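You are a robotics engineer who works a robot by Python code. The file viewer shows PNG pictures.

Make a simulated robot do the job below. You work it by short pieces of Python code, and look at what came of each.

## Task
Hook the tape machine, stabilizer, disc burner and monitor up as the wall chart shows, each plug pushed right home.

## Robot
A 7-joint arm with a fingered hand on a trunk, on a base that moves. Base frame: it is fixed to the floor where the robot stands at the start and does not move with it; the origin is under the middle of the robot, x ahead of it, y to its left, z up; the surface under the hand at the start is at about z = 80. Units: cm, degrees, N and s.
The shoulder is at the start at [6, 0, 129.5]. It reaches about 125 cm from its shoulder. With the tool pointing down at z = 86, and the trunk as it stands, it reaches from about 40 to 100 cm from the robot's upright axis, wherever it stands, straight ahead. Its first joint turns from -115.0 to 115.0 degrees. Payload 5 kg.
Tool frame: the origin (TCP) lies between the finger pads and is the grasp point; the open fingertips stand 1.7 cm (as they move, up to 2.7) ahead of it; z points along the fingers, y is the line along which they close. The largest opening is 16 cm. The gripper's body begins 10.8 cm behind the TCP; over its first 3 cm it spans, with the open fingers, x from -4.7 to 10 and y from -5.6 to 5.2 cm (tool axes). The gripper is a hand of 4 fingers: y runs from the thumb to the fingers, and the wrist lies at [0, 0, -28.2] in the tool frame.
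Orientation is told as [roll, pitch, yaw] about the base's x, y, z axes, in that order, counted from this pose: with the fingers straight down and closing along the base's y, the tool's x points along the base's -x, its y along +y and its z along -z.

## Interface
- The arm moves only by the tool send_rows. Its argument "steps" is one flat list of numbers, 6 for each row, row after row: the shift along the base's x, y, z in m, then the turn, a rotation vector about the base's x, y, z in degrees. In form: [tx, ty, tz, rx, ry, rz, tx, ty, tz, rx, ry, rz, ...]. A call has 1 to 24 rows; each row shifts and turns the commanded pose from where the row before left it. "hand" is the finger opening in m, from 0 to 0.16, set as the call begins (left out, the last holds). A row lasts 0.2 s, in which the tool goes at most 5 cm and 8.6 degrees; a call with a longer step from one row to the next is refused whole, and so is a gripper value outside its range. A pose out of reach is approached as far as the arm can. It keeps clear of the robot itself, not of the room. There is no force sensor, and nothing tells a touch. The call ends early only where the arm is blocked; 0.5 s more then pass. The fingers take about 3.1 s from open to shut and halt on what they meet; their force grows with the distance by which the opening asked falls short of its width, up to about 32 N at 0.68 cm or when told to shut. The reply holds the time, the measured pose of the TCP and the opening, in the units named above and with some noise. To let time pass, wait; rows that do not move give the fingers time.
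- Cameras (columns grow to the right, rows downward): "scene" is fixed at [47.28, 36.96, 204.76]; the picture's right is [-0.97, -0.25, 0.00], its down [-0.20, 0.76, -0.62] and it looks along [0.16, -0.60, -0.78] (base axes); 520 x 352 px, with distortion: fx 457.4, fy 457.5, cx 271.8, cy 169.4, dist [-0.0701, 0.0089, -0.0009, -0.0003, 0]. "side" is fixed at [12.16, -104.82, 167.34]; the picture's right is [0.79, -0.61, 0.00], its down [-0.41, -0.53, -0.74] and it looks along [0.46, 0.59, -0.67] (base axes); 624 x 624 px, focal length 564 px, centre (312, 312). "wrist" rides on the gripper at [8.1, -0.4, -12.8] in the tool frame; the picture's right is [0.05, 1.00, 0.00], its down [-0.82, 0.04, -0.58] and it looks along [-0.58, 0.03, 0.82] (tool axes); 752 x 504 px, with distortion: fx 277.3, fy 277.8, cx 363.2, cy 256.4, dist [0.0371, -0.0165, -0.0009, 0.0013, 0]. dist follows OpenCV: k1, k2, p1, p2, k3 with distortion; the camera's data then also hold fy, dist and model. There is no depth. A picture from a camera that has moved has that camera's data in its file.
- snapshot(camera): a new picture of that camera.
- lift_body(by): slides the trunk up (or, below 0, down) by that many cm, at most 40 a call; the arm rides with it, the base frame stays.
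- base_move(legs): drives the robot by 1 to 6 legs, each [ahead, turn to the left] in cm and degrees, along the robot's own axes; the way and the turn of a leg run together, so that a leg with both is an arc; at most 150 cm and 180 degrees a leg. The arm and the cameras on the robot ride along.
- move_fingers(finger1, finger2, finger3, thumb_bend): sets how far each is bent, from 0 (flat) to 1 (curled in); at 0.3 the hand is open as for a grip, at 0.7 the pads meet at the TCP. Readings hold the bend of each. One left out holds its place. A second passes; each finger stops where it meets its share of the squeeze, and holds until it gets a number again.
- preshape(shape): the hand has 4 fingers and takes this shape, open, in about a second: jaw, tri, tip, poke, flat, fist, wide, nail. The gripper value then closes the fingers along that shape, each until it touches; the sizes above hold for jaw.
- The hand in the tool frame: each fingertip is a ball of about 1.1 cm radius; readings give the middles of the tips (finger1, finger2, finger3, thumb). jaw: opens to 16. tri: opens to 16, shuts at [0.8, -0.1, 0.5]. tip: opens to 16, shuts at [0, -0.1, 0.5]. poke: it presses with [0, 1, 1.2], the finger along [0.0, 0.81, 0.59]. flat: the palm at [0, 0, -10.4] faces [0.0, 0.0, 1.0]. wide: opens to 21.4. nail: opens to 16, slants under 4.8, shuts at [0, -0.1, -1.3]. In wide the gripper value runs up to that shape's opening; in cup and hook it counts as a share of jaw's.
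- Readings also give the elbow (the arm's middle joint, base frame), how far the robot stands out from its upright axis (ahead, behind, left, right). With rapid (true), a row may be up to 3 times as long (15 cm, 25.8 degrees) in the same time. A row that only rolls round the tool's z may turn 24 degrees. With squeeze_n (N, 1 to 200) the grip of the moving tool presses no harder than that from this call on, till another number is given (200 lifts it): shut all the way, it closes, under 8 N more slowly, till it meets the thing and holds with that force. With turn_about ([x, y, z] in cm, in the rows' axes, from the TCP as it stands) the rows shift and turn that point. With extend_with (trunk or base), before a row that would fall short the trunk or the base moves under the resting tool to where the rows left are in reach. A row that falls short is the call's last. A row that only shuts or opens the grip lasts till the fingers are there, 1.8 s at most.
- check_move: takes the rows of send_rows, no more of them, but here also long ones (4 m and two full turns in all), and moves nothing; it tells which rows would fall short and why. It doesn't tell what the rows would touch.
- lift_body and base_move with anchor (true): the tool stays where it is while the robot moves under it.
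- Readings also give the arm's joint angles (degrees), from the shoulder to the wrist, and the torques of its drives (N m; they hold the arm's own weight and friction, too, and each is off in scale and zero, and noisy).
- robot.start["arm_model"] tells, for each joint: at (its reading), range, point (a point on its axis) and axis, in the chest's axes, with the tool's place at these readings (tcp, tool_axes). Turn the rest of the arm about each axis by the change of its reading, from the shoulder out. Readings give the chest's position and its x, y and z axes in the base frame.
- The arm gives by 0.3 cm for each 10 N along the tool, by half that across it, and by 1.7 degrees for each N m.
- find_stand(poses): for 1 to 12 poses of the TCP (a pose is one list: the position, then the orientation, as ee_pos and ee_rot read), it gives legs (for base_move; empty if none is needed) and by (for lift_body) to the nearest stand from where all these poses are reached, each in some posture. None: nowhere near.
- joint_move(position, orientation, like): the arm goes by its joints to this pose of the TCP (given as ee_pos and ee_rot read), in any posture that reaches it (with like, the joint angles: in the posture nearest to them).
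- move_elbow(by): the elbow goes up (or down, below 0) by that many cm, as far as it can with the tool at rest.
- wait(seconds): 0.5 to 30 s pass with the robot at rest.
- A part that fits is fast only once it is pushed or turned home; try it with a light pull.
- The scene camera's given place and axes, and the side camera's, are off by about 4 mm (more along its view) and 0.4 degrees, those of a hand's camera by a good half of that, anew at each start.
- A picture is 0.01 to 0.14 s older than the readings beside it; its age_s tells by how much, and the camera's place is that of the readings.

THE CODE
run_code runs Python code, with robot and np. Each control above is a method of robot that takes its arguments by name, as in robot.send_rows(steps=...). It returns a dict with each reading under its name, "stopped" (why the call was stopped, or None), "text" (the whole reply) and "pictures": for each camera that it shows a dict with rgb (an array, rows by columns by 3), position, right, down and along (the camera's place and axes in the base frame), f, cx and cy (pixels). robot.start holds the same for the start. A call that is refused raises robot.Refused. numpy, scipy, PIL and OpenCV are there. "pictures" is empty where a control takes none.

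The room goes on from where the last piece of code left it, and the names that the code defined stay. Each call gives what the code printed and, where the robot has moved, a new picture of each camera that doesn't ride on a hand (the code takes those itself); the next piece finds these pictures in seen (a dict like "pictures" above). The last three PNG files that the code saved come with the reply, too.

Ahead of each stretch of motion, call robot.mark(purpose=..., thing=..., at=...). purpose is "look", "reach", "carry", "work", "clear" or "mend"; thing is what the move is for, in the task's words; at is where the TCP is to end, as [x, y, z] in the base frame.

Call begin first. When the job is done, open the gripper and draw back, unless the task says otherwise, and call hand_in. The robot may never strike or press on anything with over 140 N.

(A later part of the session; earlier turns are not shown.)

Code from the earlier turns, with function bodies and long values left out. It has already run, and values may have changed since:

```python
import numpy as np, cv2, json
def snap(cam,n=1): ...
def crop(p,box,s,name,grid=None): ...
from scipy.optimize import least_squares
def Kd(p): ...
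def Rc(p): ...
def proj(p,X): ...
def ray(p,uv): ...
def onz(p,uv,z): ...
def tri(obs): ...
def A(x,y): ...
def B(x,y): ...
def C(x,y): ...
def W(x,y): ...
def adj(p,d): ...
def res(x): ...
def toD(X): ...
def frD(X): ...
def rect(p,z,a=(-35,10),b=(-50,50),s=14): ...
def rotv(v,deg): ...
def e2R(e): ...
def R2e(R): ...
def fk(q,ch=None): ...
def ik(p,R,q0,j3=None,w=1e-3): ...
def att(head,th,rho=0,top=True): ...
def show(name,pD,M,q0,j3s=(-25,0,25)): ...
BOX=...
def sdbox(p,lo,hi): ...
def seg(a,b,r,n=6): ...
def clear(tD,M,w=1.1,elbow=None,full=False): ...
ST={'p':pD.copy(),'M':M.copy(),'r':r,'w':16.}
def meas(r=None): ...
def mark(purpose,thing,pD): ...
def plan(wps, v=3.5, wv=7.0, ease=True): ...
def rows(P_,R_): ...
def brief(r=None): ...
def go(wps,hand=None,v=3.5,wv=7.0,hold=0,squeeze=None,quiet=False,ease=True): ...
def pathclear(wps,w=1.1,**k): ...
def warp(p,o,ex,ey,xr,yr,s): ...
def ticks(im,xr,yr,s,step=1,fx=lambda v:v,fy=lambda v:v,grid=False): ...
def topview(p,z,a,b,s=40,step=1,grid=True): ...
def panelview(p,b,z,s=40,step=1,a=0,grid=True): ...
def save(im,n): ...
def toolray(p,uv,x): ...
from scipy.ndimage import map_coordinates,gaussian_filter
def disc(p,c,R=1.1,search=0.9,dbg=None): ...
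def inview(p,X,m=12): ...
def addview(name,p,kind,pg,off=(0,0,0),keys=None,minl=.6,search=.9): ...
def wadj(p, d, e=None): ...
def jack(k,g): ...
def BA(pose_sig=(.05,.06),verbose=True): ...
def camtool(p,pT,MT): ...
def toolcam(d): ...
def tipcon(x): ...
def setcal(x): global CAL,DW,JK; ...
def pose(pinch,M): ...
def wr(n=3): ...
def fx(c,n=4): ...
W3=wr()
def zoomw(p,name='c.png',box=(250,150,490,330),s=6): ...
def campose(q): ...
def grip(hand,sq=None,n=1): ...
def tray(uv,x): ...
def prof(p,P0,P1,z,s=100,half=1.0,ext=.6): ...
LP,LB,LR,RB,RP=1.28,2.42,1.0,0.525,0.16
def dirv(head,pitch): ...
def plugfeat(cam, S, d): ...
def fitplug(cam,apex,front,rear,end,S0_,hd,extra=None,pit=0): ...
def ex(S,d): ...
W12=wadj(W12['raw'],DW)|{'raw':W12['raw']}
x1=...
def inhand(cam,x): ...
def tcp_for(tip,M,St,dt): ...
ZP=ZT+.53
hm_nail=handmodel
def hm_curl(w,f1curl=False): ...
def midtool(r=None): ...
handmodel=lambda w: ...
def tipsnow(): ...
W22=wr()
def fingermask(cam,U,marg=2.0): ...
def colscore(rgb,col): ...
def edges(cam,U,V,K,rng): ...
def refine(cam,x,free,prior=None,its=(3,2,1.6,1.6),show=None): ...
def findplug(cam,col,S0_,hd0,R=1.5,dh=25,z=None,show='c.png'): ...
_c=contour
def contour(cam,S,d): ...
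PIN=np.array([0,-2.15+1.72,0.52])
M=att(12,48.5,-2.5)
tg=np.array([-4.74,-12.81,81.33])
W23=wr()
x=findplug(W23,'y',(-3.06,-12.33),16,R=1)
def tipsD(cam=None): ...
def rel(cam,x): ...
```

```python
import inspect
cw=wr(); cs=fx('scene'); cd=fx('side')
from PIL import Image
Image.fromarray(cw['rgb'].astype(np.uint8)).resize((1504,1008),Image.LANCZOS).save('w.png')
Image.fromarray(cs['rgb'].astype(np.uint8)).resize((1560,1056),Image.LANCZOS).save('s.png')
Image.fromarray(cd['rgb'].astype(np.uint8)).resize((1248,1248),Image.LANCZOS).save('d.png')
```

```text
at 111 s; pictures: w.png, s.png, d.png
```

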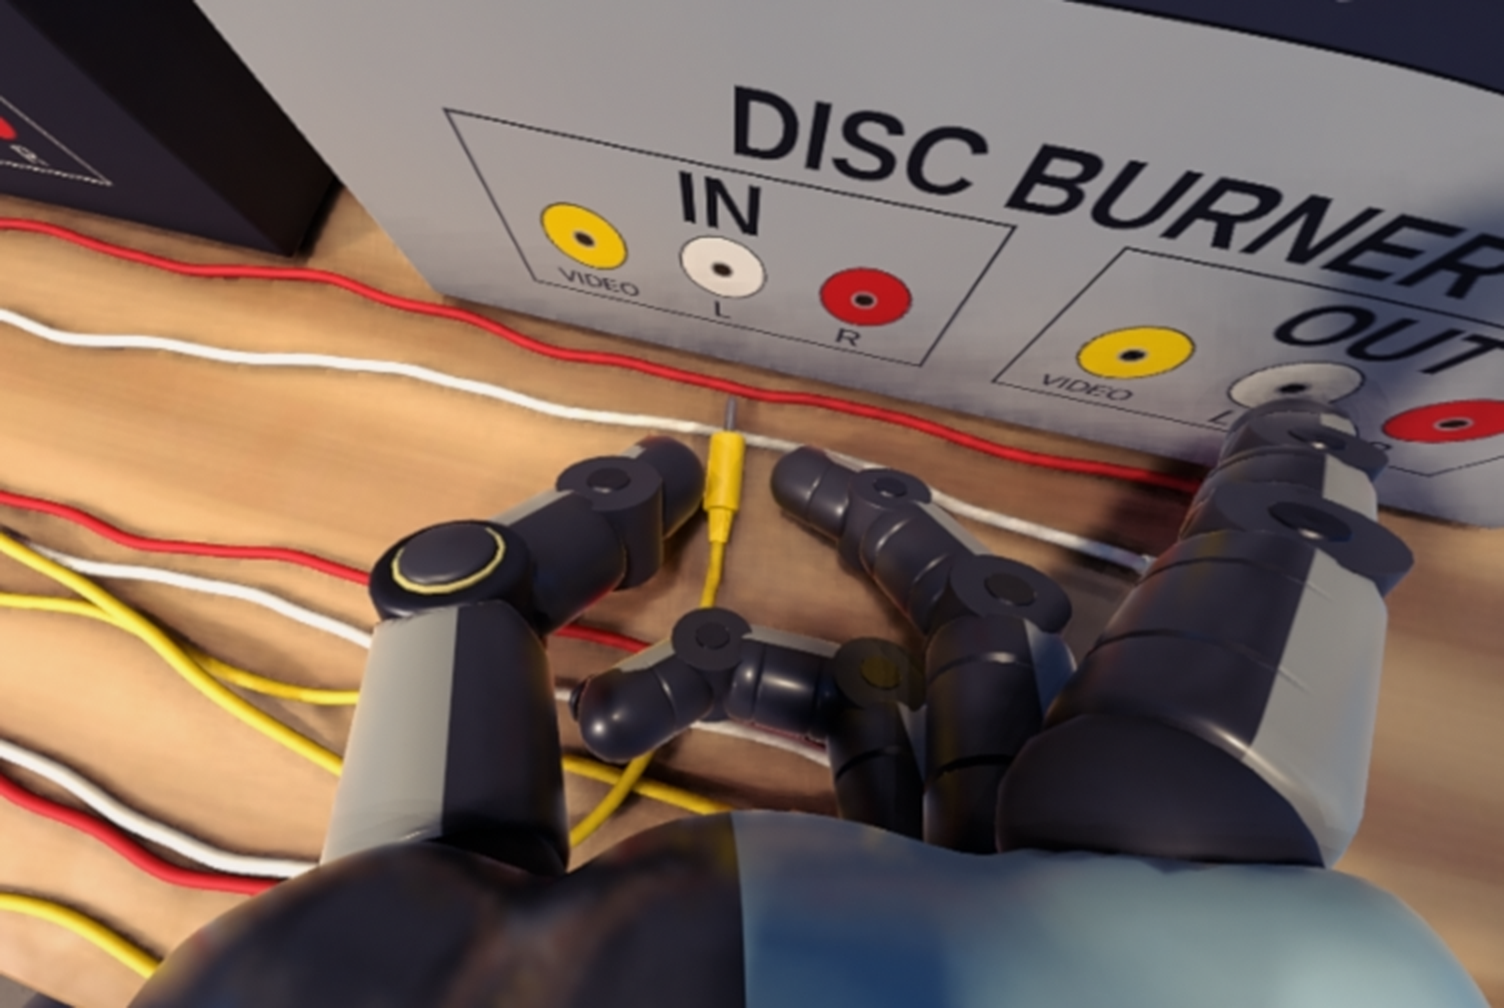

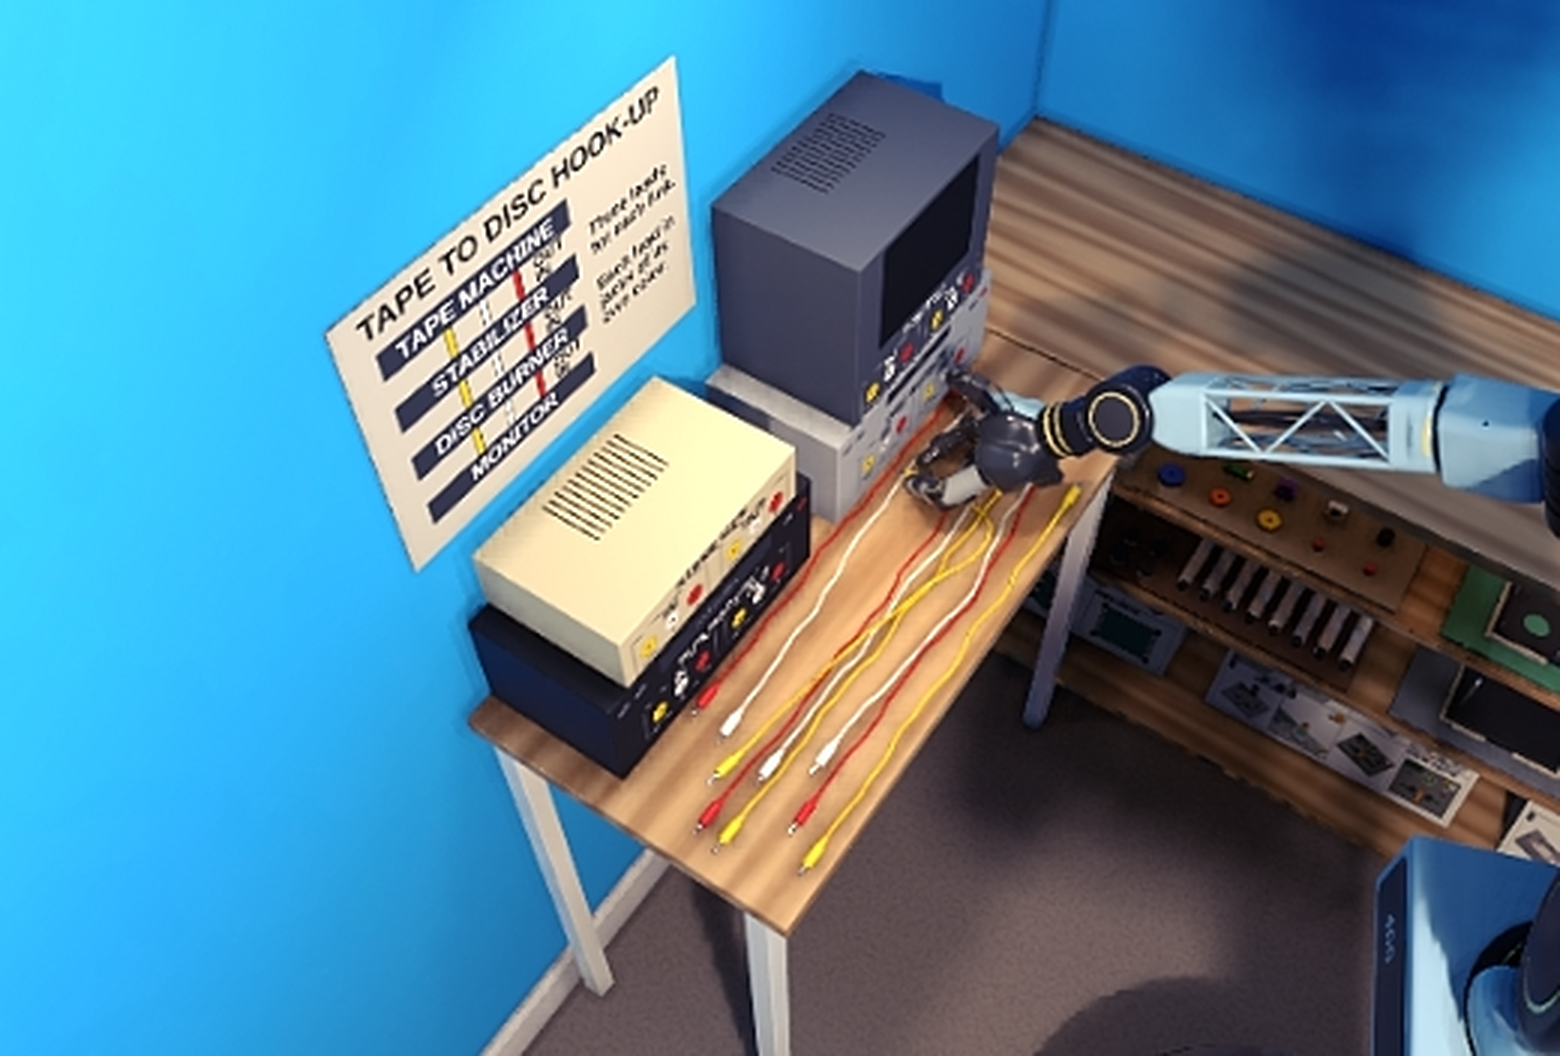

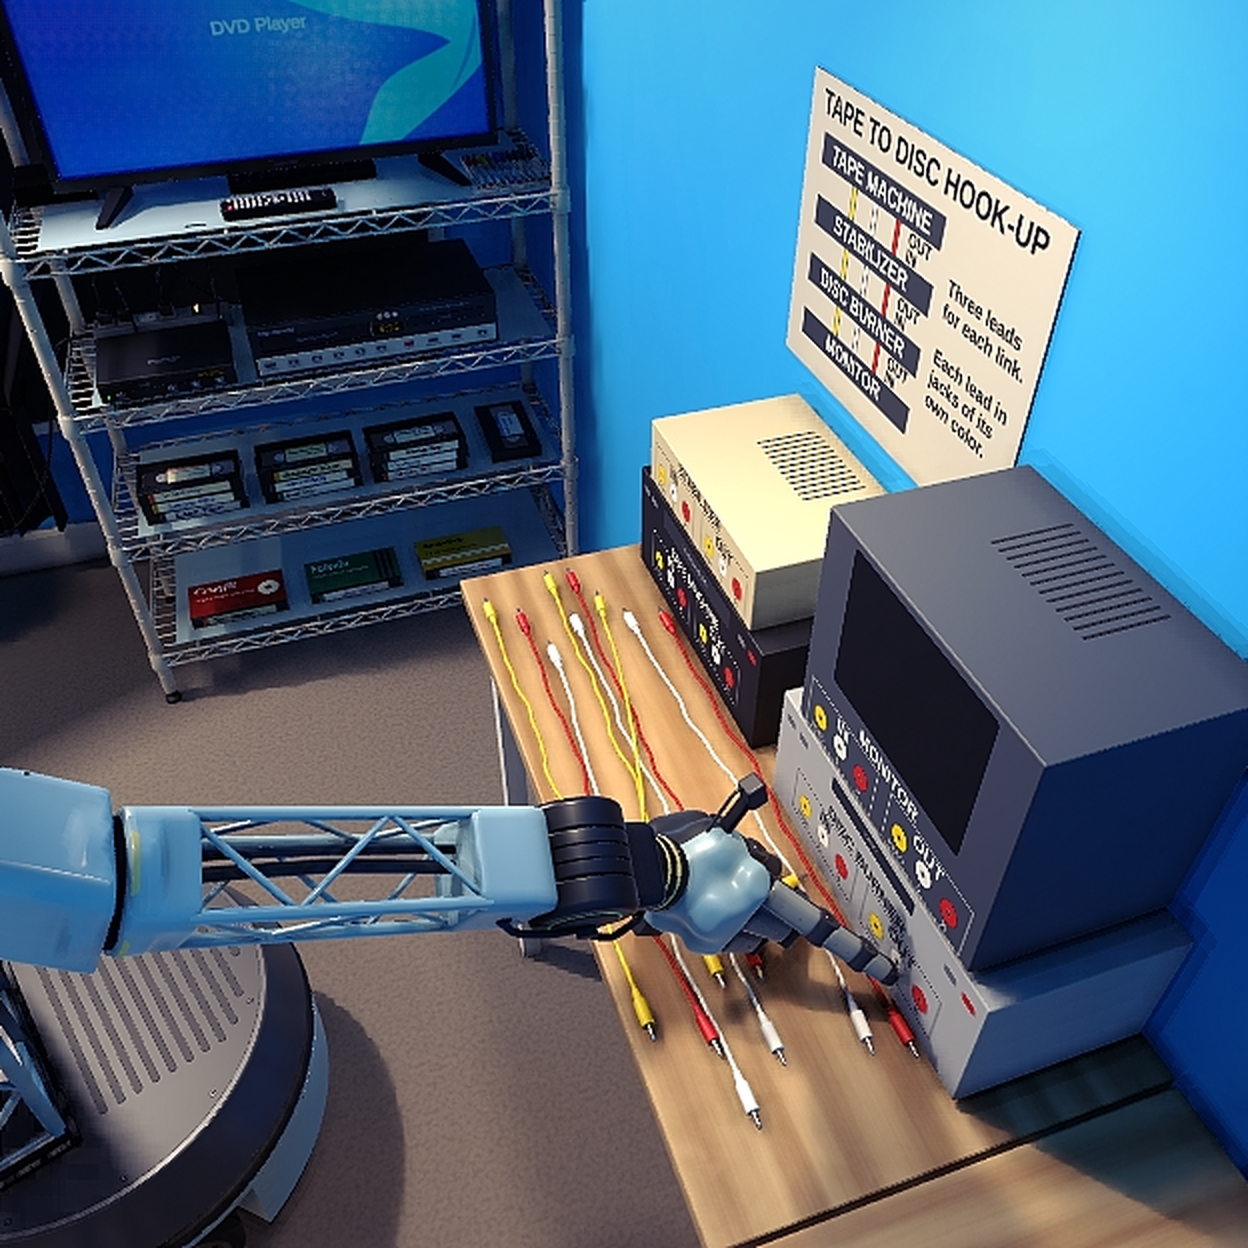

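```python
pin0=ST['p']+ST['M']@PIN
mark('reach','yellow lead, plug for tape machine OUT',pin0)
go([pose(pin0,att(8.5,48.5,-2.5))],squeeze=27)
r=robot.move_fingers(finger2=0.74);ST['r']=r;brief()
cw=wr();zoomw(cw,'c.png');print(cw['rd']['fingertips'])
```

```text
t 111.5 tcp [ -4.86 -13.33  81.87] err [ 0.2  -0.02  0.21] rot err [-0.14 -0.38 -0.17] w 13.65 stop None
  q [98.3, 93.5, 58.7, 84.4, -72.4, 10.2, 72.3] tq [-1.99, -44.08, 17.17, 1.38, 0.44, 0.05, 0.01] 
  tips [[3.07, 12.55, -1.55], [0.0, 2.07, 0.74], [-3.02, -2.55, -5.26], [-0.06, -2.15, 0.45]] bend [0.0, 0.65, 1.0, 0.66]
t 112.8 tcp [ -4.79 -13.15  81.69] err [0.27 0.16 0.03] rot err [ 0.11 -0.25 -0.17] w 13.49 stop None
  q [98.5, 93.8, 59.0, 84.3, -72.2, 10.8, 71.9] tq [0.42, -46.34, 17.77, -0.32, 0.1, -1.09, -0.15] 
  tips [[3.07, 12.55, -1.55], [0.02, 0.32, 0.03], [-3.02, -2.55, -5.26], [0.06, -1.84, 0.22]] bend [0.0, 0.74, 1.0, 0.4]
[[3.07, 12.55, -1.55], [0.02, 0.32, 0.03], [-3.02, -2.55, -5.26], [0.06, -1.84, 0.22]]
at 113 s; pictures: scene, side, c.png
```

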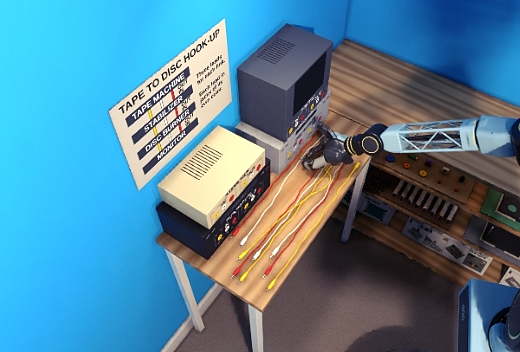

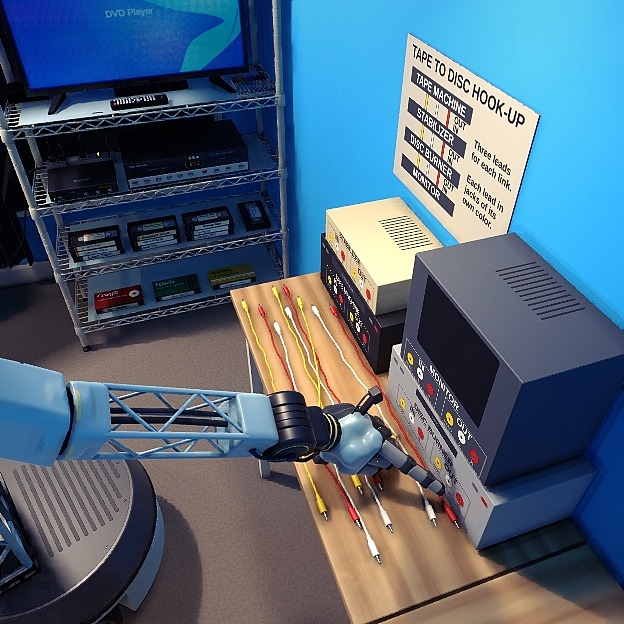

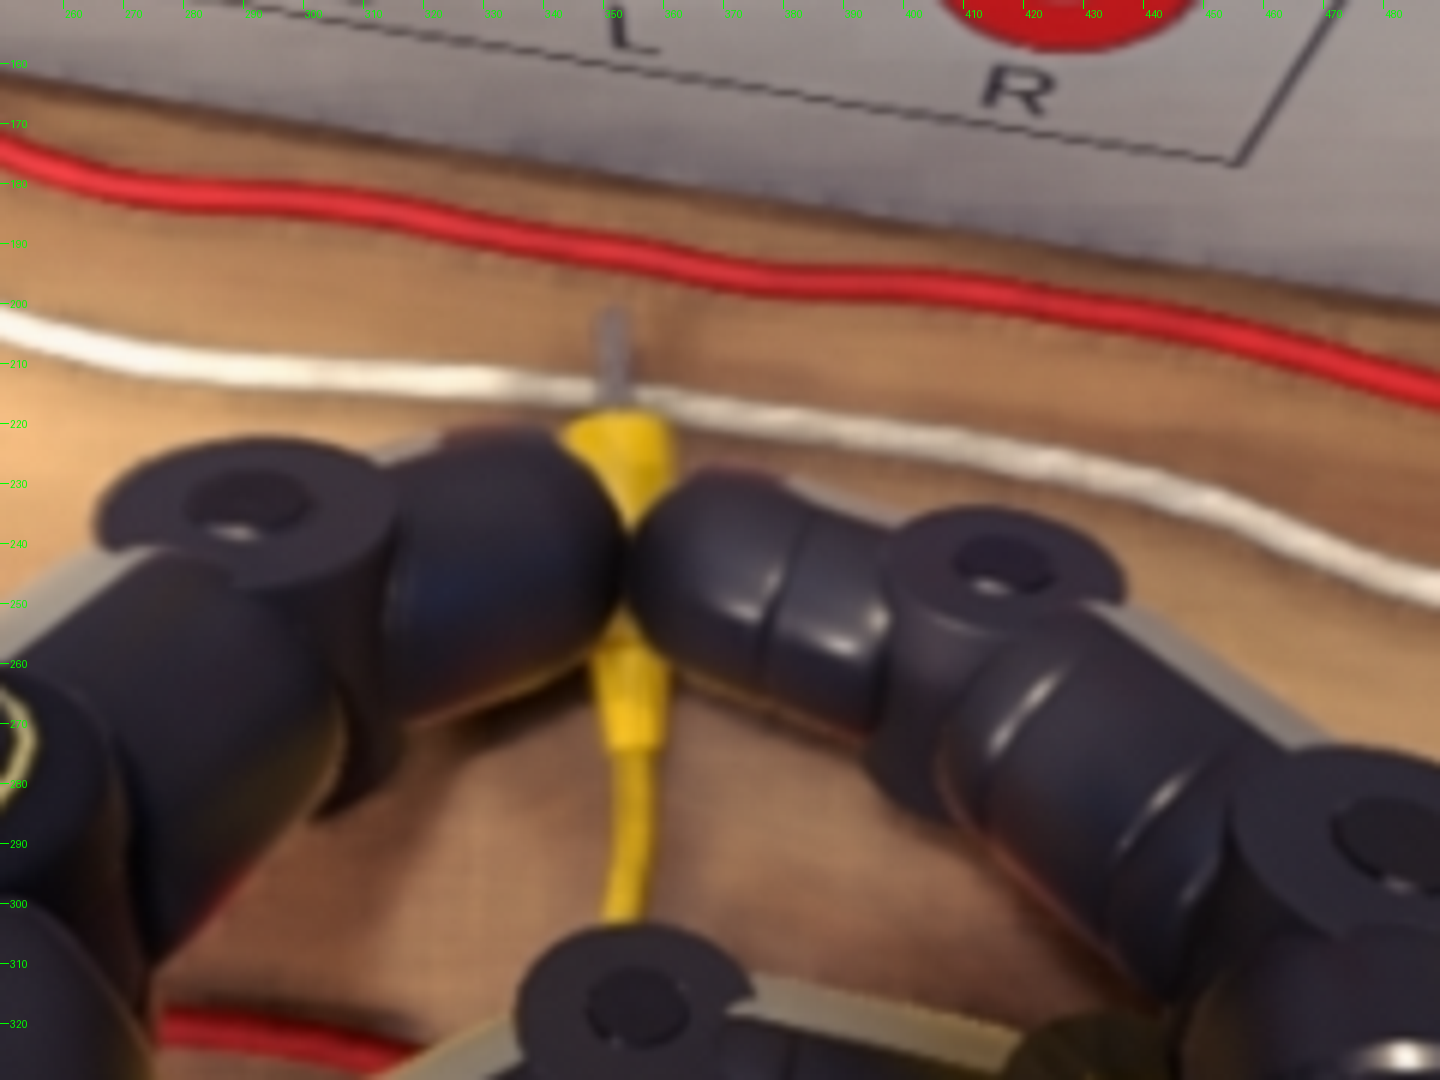

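```python
import linecache,re
fn=go.__code__.co_filename;print(fn, findplug.__code__.co_filename)
pat=re.sub(r'\d+',r'(\\d+)',re.escape(fn))
ks=sorted([(int(re.fullmatch(pat,k).group(1)),k) for k in list(linecache.cache) if re.fullmatch(pat,k)])
print(len(ks))
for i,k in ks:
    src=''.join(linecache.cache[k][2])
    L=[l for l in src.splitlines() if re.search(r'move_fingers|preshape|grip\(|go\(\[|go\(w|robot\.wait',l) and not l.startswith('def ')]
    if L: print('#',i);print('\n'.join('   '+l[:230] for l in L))
```

```text
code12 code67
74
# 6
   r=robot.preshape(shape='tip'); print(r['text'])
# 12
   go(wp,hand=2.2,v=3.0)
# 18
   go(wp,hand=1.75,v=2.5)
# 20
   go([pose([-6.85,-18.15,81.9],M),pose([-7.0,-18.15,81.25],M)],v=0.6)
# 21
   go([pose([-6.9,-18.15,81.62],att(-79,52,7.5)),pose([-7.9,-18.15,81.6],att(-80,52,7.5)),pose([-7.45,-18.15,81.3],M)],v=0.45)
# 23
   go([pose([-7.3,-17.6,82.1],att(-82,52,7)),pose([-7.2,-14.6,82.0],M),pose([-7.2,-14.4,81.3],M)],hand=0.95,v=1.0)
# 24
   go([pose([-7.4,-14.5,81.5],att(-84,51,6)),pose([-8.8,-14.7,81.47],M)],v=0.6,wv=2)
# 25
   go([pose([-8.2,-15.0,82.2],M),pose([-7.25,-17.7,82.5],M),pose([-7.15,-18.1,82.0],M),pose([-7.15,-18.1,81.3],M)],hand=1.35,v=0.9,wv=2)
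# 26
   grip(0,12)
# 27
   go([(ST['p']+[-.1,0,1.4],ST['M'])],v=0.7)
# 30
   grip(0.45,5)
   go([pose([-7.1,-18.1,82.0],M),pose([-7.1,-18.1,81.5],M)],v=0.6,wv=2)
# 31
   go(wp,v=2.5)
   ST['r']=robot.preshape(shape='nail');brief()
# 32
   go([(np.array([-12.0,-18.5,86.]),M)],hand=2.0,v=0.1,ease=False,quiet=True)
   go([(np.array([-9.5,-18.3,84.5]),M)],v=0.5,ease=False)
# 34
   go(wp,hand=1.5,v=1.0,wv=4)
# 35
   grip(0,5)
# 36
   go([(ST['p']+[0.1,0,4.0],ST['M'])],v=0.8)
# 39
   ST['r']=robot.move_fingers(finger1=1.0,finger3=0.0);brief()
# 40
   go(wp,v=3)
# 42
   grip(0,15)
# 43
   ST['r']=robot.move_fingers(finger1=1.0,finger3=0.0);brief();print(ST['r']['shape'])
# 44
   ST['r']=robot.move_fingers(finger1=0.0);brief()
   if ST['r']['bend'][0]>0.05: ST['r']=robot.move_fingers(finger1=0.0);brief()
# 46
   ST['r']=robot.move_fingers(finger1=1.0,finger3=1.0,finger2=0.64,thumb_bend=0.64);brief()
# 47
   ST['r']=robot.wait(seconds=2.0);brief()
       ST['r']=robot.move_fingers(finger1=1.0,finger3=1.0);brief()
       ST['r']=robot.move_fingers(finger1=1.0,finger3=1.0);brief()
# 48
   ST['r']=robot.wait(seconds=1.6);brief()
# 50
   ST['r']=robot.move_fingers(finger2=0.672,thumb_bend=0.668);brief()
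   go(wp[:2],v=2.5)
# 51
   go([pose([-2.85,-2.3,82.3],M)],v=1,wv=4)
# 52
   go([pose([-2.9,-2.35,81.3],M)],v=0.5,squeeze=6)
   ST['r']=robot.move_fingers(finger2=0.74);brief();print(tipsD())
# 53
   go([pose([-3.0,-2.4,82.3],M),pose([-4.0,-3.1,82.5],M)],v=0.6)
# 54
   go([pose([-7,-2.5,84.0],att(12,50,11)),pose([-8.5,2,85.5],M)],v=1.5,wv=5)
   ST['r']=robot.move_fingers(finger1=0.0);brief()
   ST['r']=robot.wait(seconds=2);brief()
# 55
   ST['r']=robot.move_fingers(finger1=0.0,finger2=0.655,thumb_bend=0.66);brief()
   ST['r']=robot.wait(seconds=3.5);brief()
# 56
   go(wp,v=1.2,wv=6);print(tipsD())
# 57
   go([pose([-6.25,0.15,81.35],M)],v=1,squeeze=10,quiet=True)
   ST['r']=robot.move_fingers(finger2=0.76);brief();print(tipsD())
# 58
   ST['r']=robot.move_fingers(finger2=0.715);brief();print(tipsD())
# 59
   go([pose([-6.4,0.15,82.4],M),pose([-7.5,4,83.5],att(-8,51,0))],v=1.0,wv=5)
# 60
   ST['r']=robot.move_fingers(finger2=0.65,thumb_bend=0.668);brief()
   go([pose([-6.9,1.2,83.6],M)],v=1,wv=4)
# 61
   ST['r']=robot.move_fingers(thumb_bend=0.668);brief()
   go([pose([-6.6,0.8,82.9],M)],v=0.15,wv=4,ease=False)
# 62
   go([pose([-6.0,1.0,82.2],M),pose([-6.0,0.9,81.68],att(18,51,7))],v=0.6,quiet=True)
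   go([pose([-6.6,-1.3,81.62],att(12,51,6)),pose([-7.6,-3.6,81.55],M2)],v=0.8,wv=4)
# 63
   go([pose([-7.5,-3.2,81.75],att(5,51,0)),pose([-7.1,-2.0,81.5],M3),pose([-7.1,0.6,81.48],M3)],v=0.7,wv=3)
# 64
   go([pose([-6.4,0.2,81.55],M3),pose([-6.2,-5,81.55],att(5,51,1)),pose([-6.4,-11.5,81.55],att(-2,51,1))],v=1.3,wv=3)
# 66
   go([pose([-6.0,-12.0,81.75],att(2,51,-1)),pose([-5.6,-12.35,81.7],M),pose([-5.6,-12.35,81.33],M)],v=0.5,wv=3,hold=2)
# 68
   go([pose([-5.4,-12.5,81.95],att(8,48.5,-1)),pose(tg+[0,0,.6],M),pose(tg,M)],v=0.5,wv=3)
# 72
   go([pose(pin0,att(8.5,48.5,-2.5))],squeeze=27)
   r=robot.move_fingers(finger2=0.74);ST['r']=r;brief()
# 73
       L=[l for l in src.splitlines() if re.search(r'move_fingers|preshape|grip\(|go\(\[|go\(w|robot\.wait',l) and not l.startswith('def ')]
at 113 s; pictures: none, as the robot has not moved
```

```python
def cr(p,box,s): return np.array(Image.fromarray(p['rgb'].astype(np.uint8)).crop(box).resize(((box[2]-box[0])*s,(box[3]-box[1])*s),Image.BICUBIC))
box=(305,190,435,300)
def sheet(L,box,s,nc=3):
    ims=[]
    for n,p in L:
        im=cr(p,box,s).copy();cv2.putText(im,n,(5,25),0,.8,(0,255,0),2);ims.append(im)
    while len(ims)%nc: ims.append(np.zeros_like(ims[0]))
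    return np.vstack([np.hstack(ims[i:i+nc]) for i in range(0,len(ims),nc)])
save(sheet([(n,globals()[n]) for n in ['W7','W8','W9','W10','W11','W12','W13','W14','W15']],box,4),'a.png')
save(sheet([(n,globals()[n]) for n in ['W16','W17','W18','W19','W20','W21','W6','W5','W4']],(280,180,440,310),3),'b.png')
print(x1, inhand(W12,x1))
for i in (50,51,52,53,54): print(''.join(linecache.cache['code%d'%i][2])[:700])
```

```text
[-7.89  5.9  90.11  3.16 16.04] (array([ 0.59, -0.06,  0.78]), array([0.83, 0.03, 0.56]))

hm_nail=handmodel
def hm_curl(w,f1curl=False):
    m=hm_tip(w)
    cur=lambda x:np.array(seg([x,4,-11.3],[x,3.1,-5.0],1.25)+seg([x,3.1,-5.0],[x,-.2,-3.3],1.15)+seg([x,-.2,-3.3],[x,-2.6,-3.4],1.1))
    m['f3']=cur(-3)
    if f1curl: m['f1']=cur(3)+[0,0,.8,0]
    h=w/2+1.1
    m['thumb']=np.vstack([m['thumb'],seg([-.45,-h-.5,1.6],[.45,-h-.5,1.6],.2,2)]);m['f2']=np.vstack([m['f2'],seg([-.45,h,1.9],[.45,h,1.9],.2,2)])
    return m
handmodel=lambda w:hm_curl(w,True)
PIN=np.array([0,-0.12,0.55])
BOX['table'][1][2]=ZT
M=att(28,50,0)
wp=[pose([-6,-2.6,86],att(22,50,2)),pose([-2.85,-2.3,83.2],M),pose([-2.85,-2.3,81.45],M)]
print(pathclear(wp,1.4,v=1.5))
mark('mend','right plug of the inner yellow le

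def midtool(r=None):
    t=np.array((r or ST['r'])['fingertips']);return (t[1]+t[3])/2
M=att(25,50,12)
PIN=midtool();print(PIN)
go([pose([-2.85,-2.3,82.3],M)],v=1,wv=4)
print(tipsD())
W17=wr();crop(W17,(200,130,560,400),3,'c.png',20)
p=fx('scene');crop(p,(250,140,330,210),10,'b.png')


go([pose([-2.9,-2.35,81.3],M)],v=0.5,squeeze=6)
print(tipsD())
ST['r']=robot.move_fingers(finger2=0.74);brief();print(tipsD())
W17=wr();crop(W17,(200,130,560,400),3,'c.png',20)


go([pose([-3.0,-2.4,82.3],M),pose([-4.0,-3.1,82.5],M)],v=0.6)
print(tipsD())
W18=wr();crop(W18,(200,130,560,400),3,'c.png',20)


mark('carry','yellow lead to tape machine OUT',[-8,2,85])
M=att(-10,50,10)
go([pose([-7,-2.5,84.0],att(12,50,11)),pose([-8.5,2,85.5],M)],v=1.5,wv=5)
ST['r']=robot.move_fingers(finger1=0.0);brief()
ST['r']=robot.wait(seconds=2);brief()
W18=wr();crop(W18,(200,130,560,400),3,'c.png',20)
at 113 s; pictures: a.png, b.png
```

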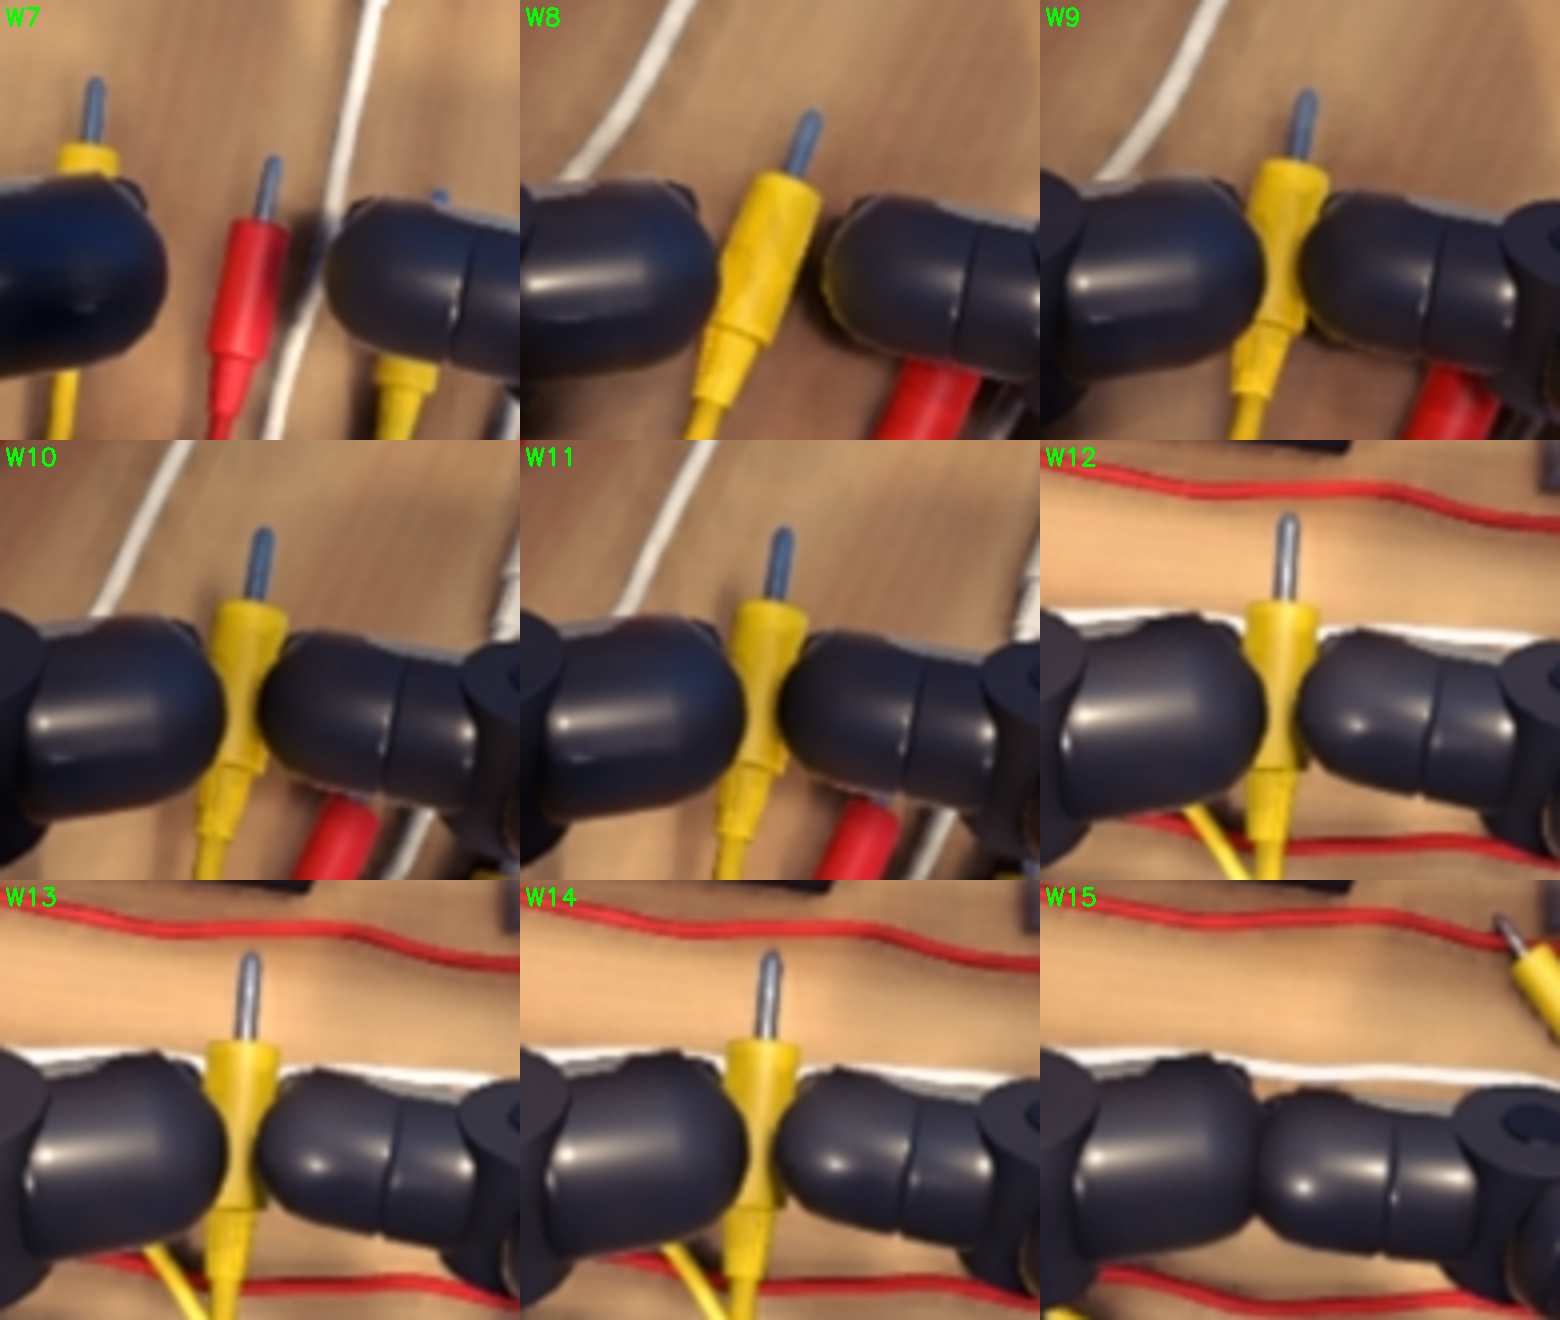

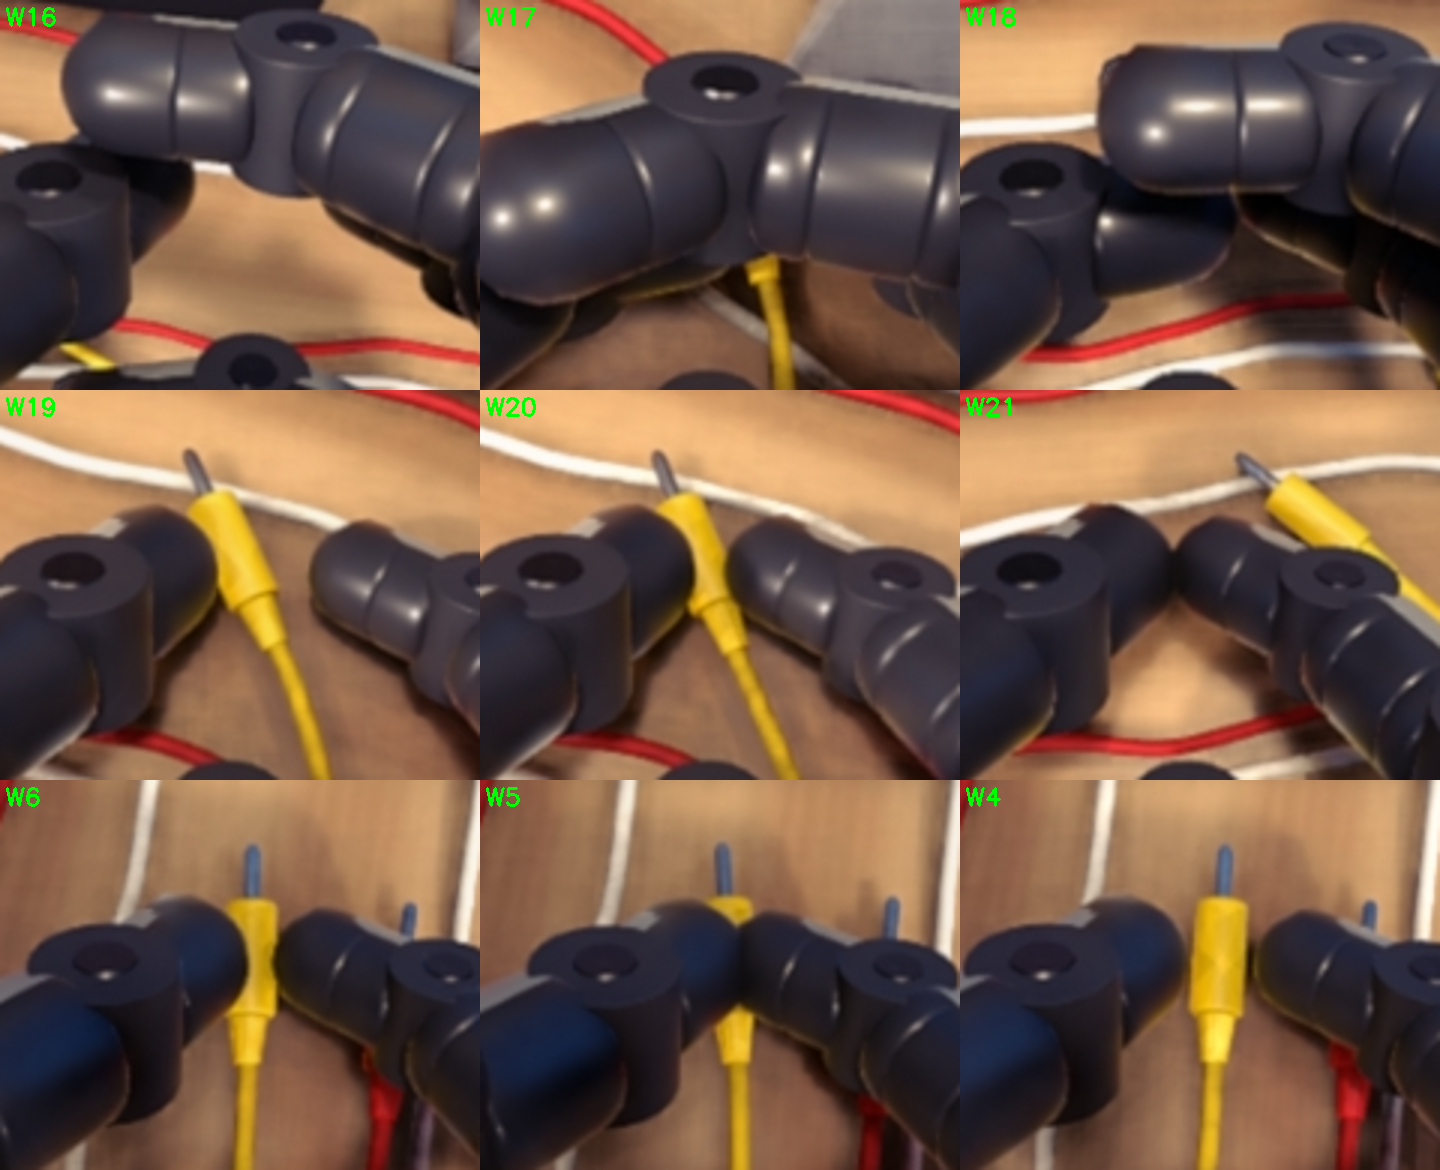

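```python
print(BOX)
pin0=ST['p']+ST['M']@PIN
mark('mend','yellow lead, plug for tape machine OUT',[-5,-12.9,85.5])
M=att(-2,45,9)
go([pose(pin0+[-.6,0,2.0],att(4,47,3)),pose(pin0+[-1.6,0,4.2],M)],v=1.5,wv=5,quiet=True)
go([pose(pin0+[-1.4,0,4.4],M)],hand=1.6,squeeze=200,hold=6)
```

```text
{'tape': ([-0.36, 3.7, 80], [24, 37.6, 93.5]), 'stab': ([-0.36, 6.8, 93.5], [22, 34.4, 101.6]), 'burn': ([-0.36, -35.3, 80], [24, -1.5, 93.5]), 'mon': ([-0.36, -32.2, 93.5], [22, -4.5, 116.4]), 'table': ([-22.6, -120, 70], [30, 41, 80.08]), 'wall': ([25, -120, 0], [40, 100, 250])}
t 118.0 tcp [ -6.37 -12.97  86.02] err [ 0.15  0.2  -0.14] rot err [-0.02 -0.31 -0.03] w 1.57 stop None
  q [66.5, 64.6, 12.6, 97.6, -33.3, -24.5, 77.8] tq [-0.27, -49.98, 6.17, -7.09, 0.04, -1.45, -0.09] 
  tips [[3.02, 12.52, -1.52], [-0.03, 1.84, -1.1], [-3.03, 12.34, -1.45], [-0.03, -2.14, -1.43]] bend [0.01, 0.71, 0.02, 0.57]
at 118 s; pictures: scene, side
```

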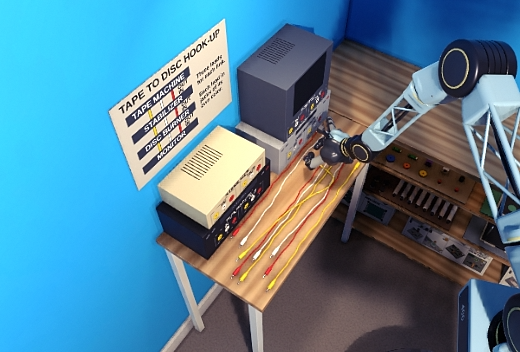

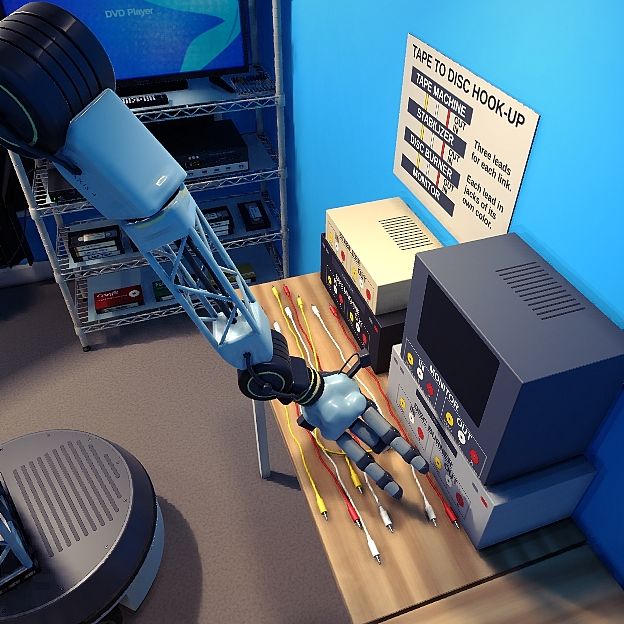

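```python
handmodel=hm_nail
PIN=np.array([0,-0.15,-1.27])
cw=wr();crop(cw,(200,120,560,400),4,'a.png',20)
x=findplug(cw,'y',(-2.9,-12.6),8,R=1.0,show='c.png')
S=x[:3];d=dirv(x[3],0)
for hd in (2,4,6,8):
    print(hd,clear(*pose(S-d*2.1+[0,0,.75],att(hd,45,9)),w=1.4,full=True))
```

```text
plug y [ -4.03 -13.61  80.61  -4.63   0.  ] score 0.72 {'body': -0.3, 'apex': 0.03, 'rel': 0.45, 'pin': 0.34, 'front': -0.21}
2 [('thumb/table', -0.2), ('f3/table', 0.1), ('f2/table', 0.2), ('f1/burn', 2.1), ('f1/table', 4.3), ('f2/burn', 4.4), ('thumb/burn', 4.5), ('palm/table', 4.8)]
4 [('thumb/table', -0.2), ('f3/table', 0.1), ('f2/table', 0.2), ('f1/burn', 1.7), ('f1/table', 4.3), ('f2/burn', 4.4), ('thumb/burn', 4.6), ('palm/table', 4.8)]
6 [('thumb/table', -0.2), ('f3/table', 0.1), ('f2/table', 0.2), ('f1/burn', 1.3), ('f1/table', 4.3), ('f2/burn', 4.3), ('thumb/burn', 4.6), ('palm/table', 4.8)]
8 [('thumb/table', -0.2), ('f3/table', 0.1), ('f2/table', 0.2), ('f1/burn', 0.9), ('f2/burn', 4.3), ('f1/table', 4.3), ('thumb/burn', 4.7), ('palm/table', 4.8)]
at 118 s; pictures: a.png, c.png
```

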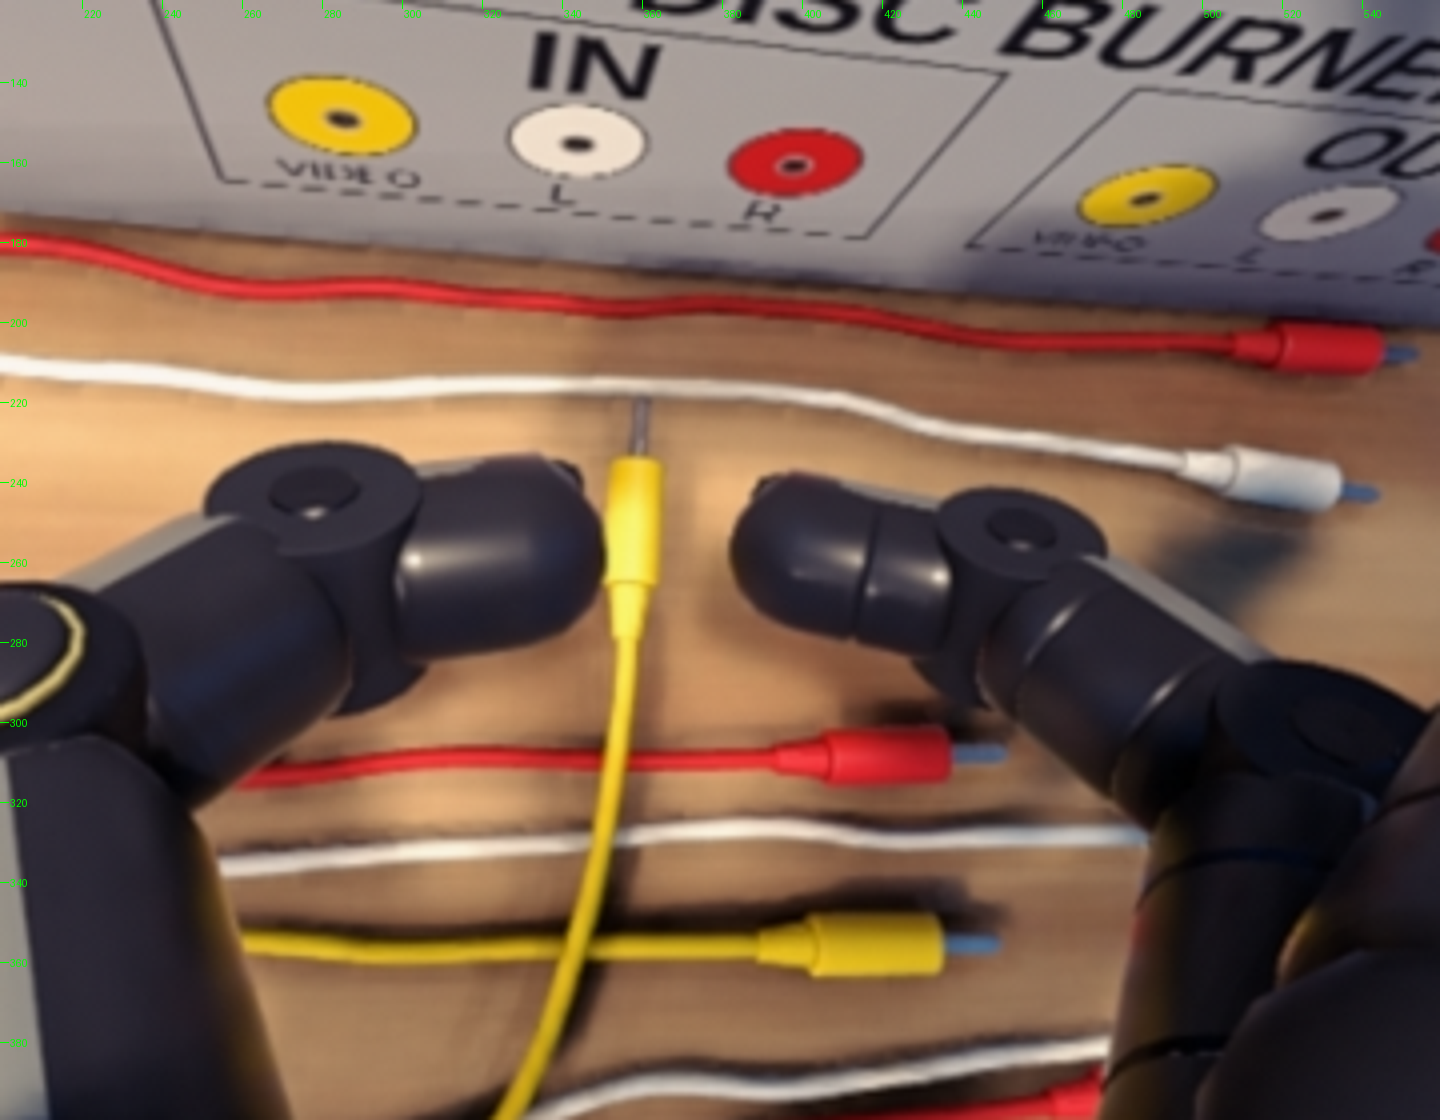

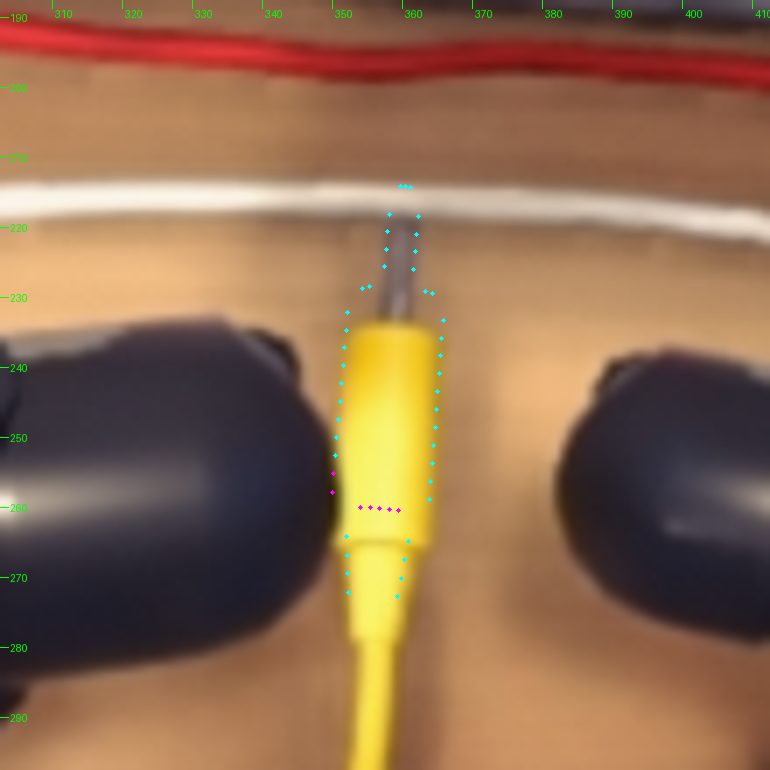

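```python
x=findplug(cw,'y',(-4.4,-13.6),-4,R=1.0,show='c.png')
S=x[:3];d=dirv(x[3],0)
M=att(x[3],45,8.5)
g=S-d*2.05;g[2]=81.3
print(clear(*pose(g,M),w=1.4,full=True))
mark('reach','yellow lead, plug for tape machine OUT',pose(g,M)[0])
go([pose(g+[0,0,1.6],M),pose(g,M)],v=1.2,wv=4)
cw=wr();zoomw(cw,'a.png',(290,190,450,310),8)
x=findplug(cw,'y',x[:2],x[3],R=.6,show='c.png');rel(cw,x)
```

```text
plug y [ -4.42 -13.56  80.61  -3.96   0.  ] score 0.87 {'body': -0.24, 'rear': -0.12, 'apex': 0.81, 'rel': -0.2, 'pin': 0.17, 'front': -0.45}
[('thumb/table', -0.2), ('f3/table', -0.1), ('f2/table', 0.2), ('f1/burn', 3.7), ('f1/table', 4.2), ('thumb/burn', 4.8), ('palm/table', 4.8), ('f2/burn', 4.9)]
t 119.8 tcp [ -5.37 -13.66  80.53] err [0.21 0.1  0.1 ] rot err [ 0.03 -0.02 -0.01] w 1.56 stop None
  q [64.6, 70.3, 10.9, 92.4, -31.7, -25.3, 78.5] tq [-0.08, -46.98, 4.81, -5.91, -0.02, -0.35, -0.18] 
  tips [[3.02, 12.52, -1.52], [0.05, 1.96, -1.08], [-3.03, 12.34, -1.45], [0.04, -1.96, -1.52]] bend [0.01, 0.71, 0.02, 0.57]
plug y [ -4.41 -13.43  80.61  -3.35   0.  ] score 0.92 {'body': -0.21, 'rear': -0.37, 'apex': 0.06, 'rel': -0.09, 'pin': -0.4, 'front': -0.61}
   thumb behind shoulder 2.00  left 1.94  above 0.70
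   finger behind shoulder 1.73  left -1.98  above 0.97
at 120 s; pictures: scene, side, a.png, c.png
```

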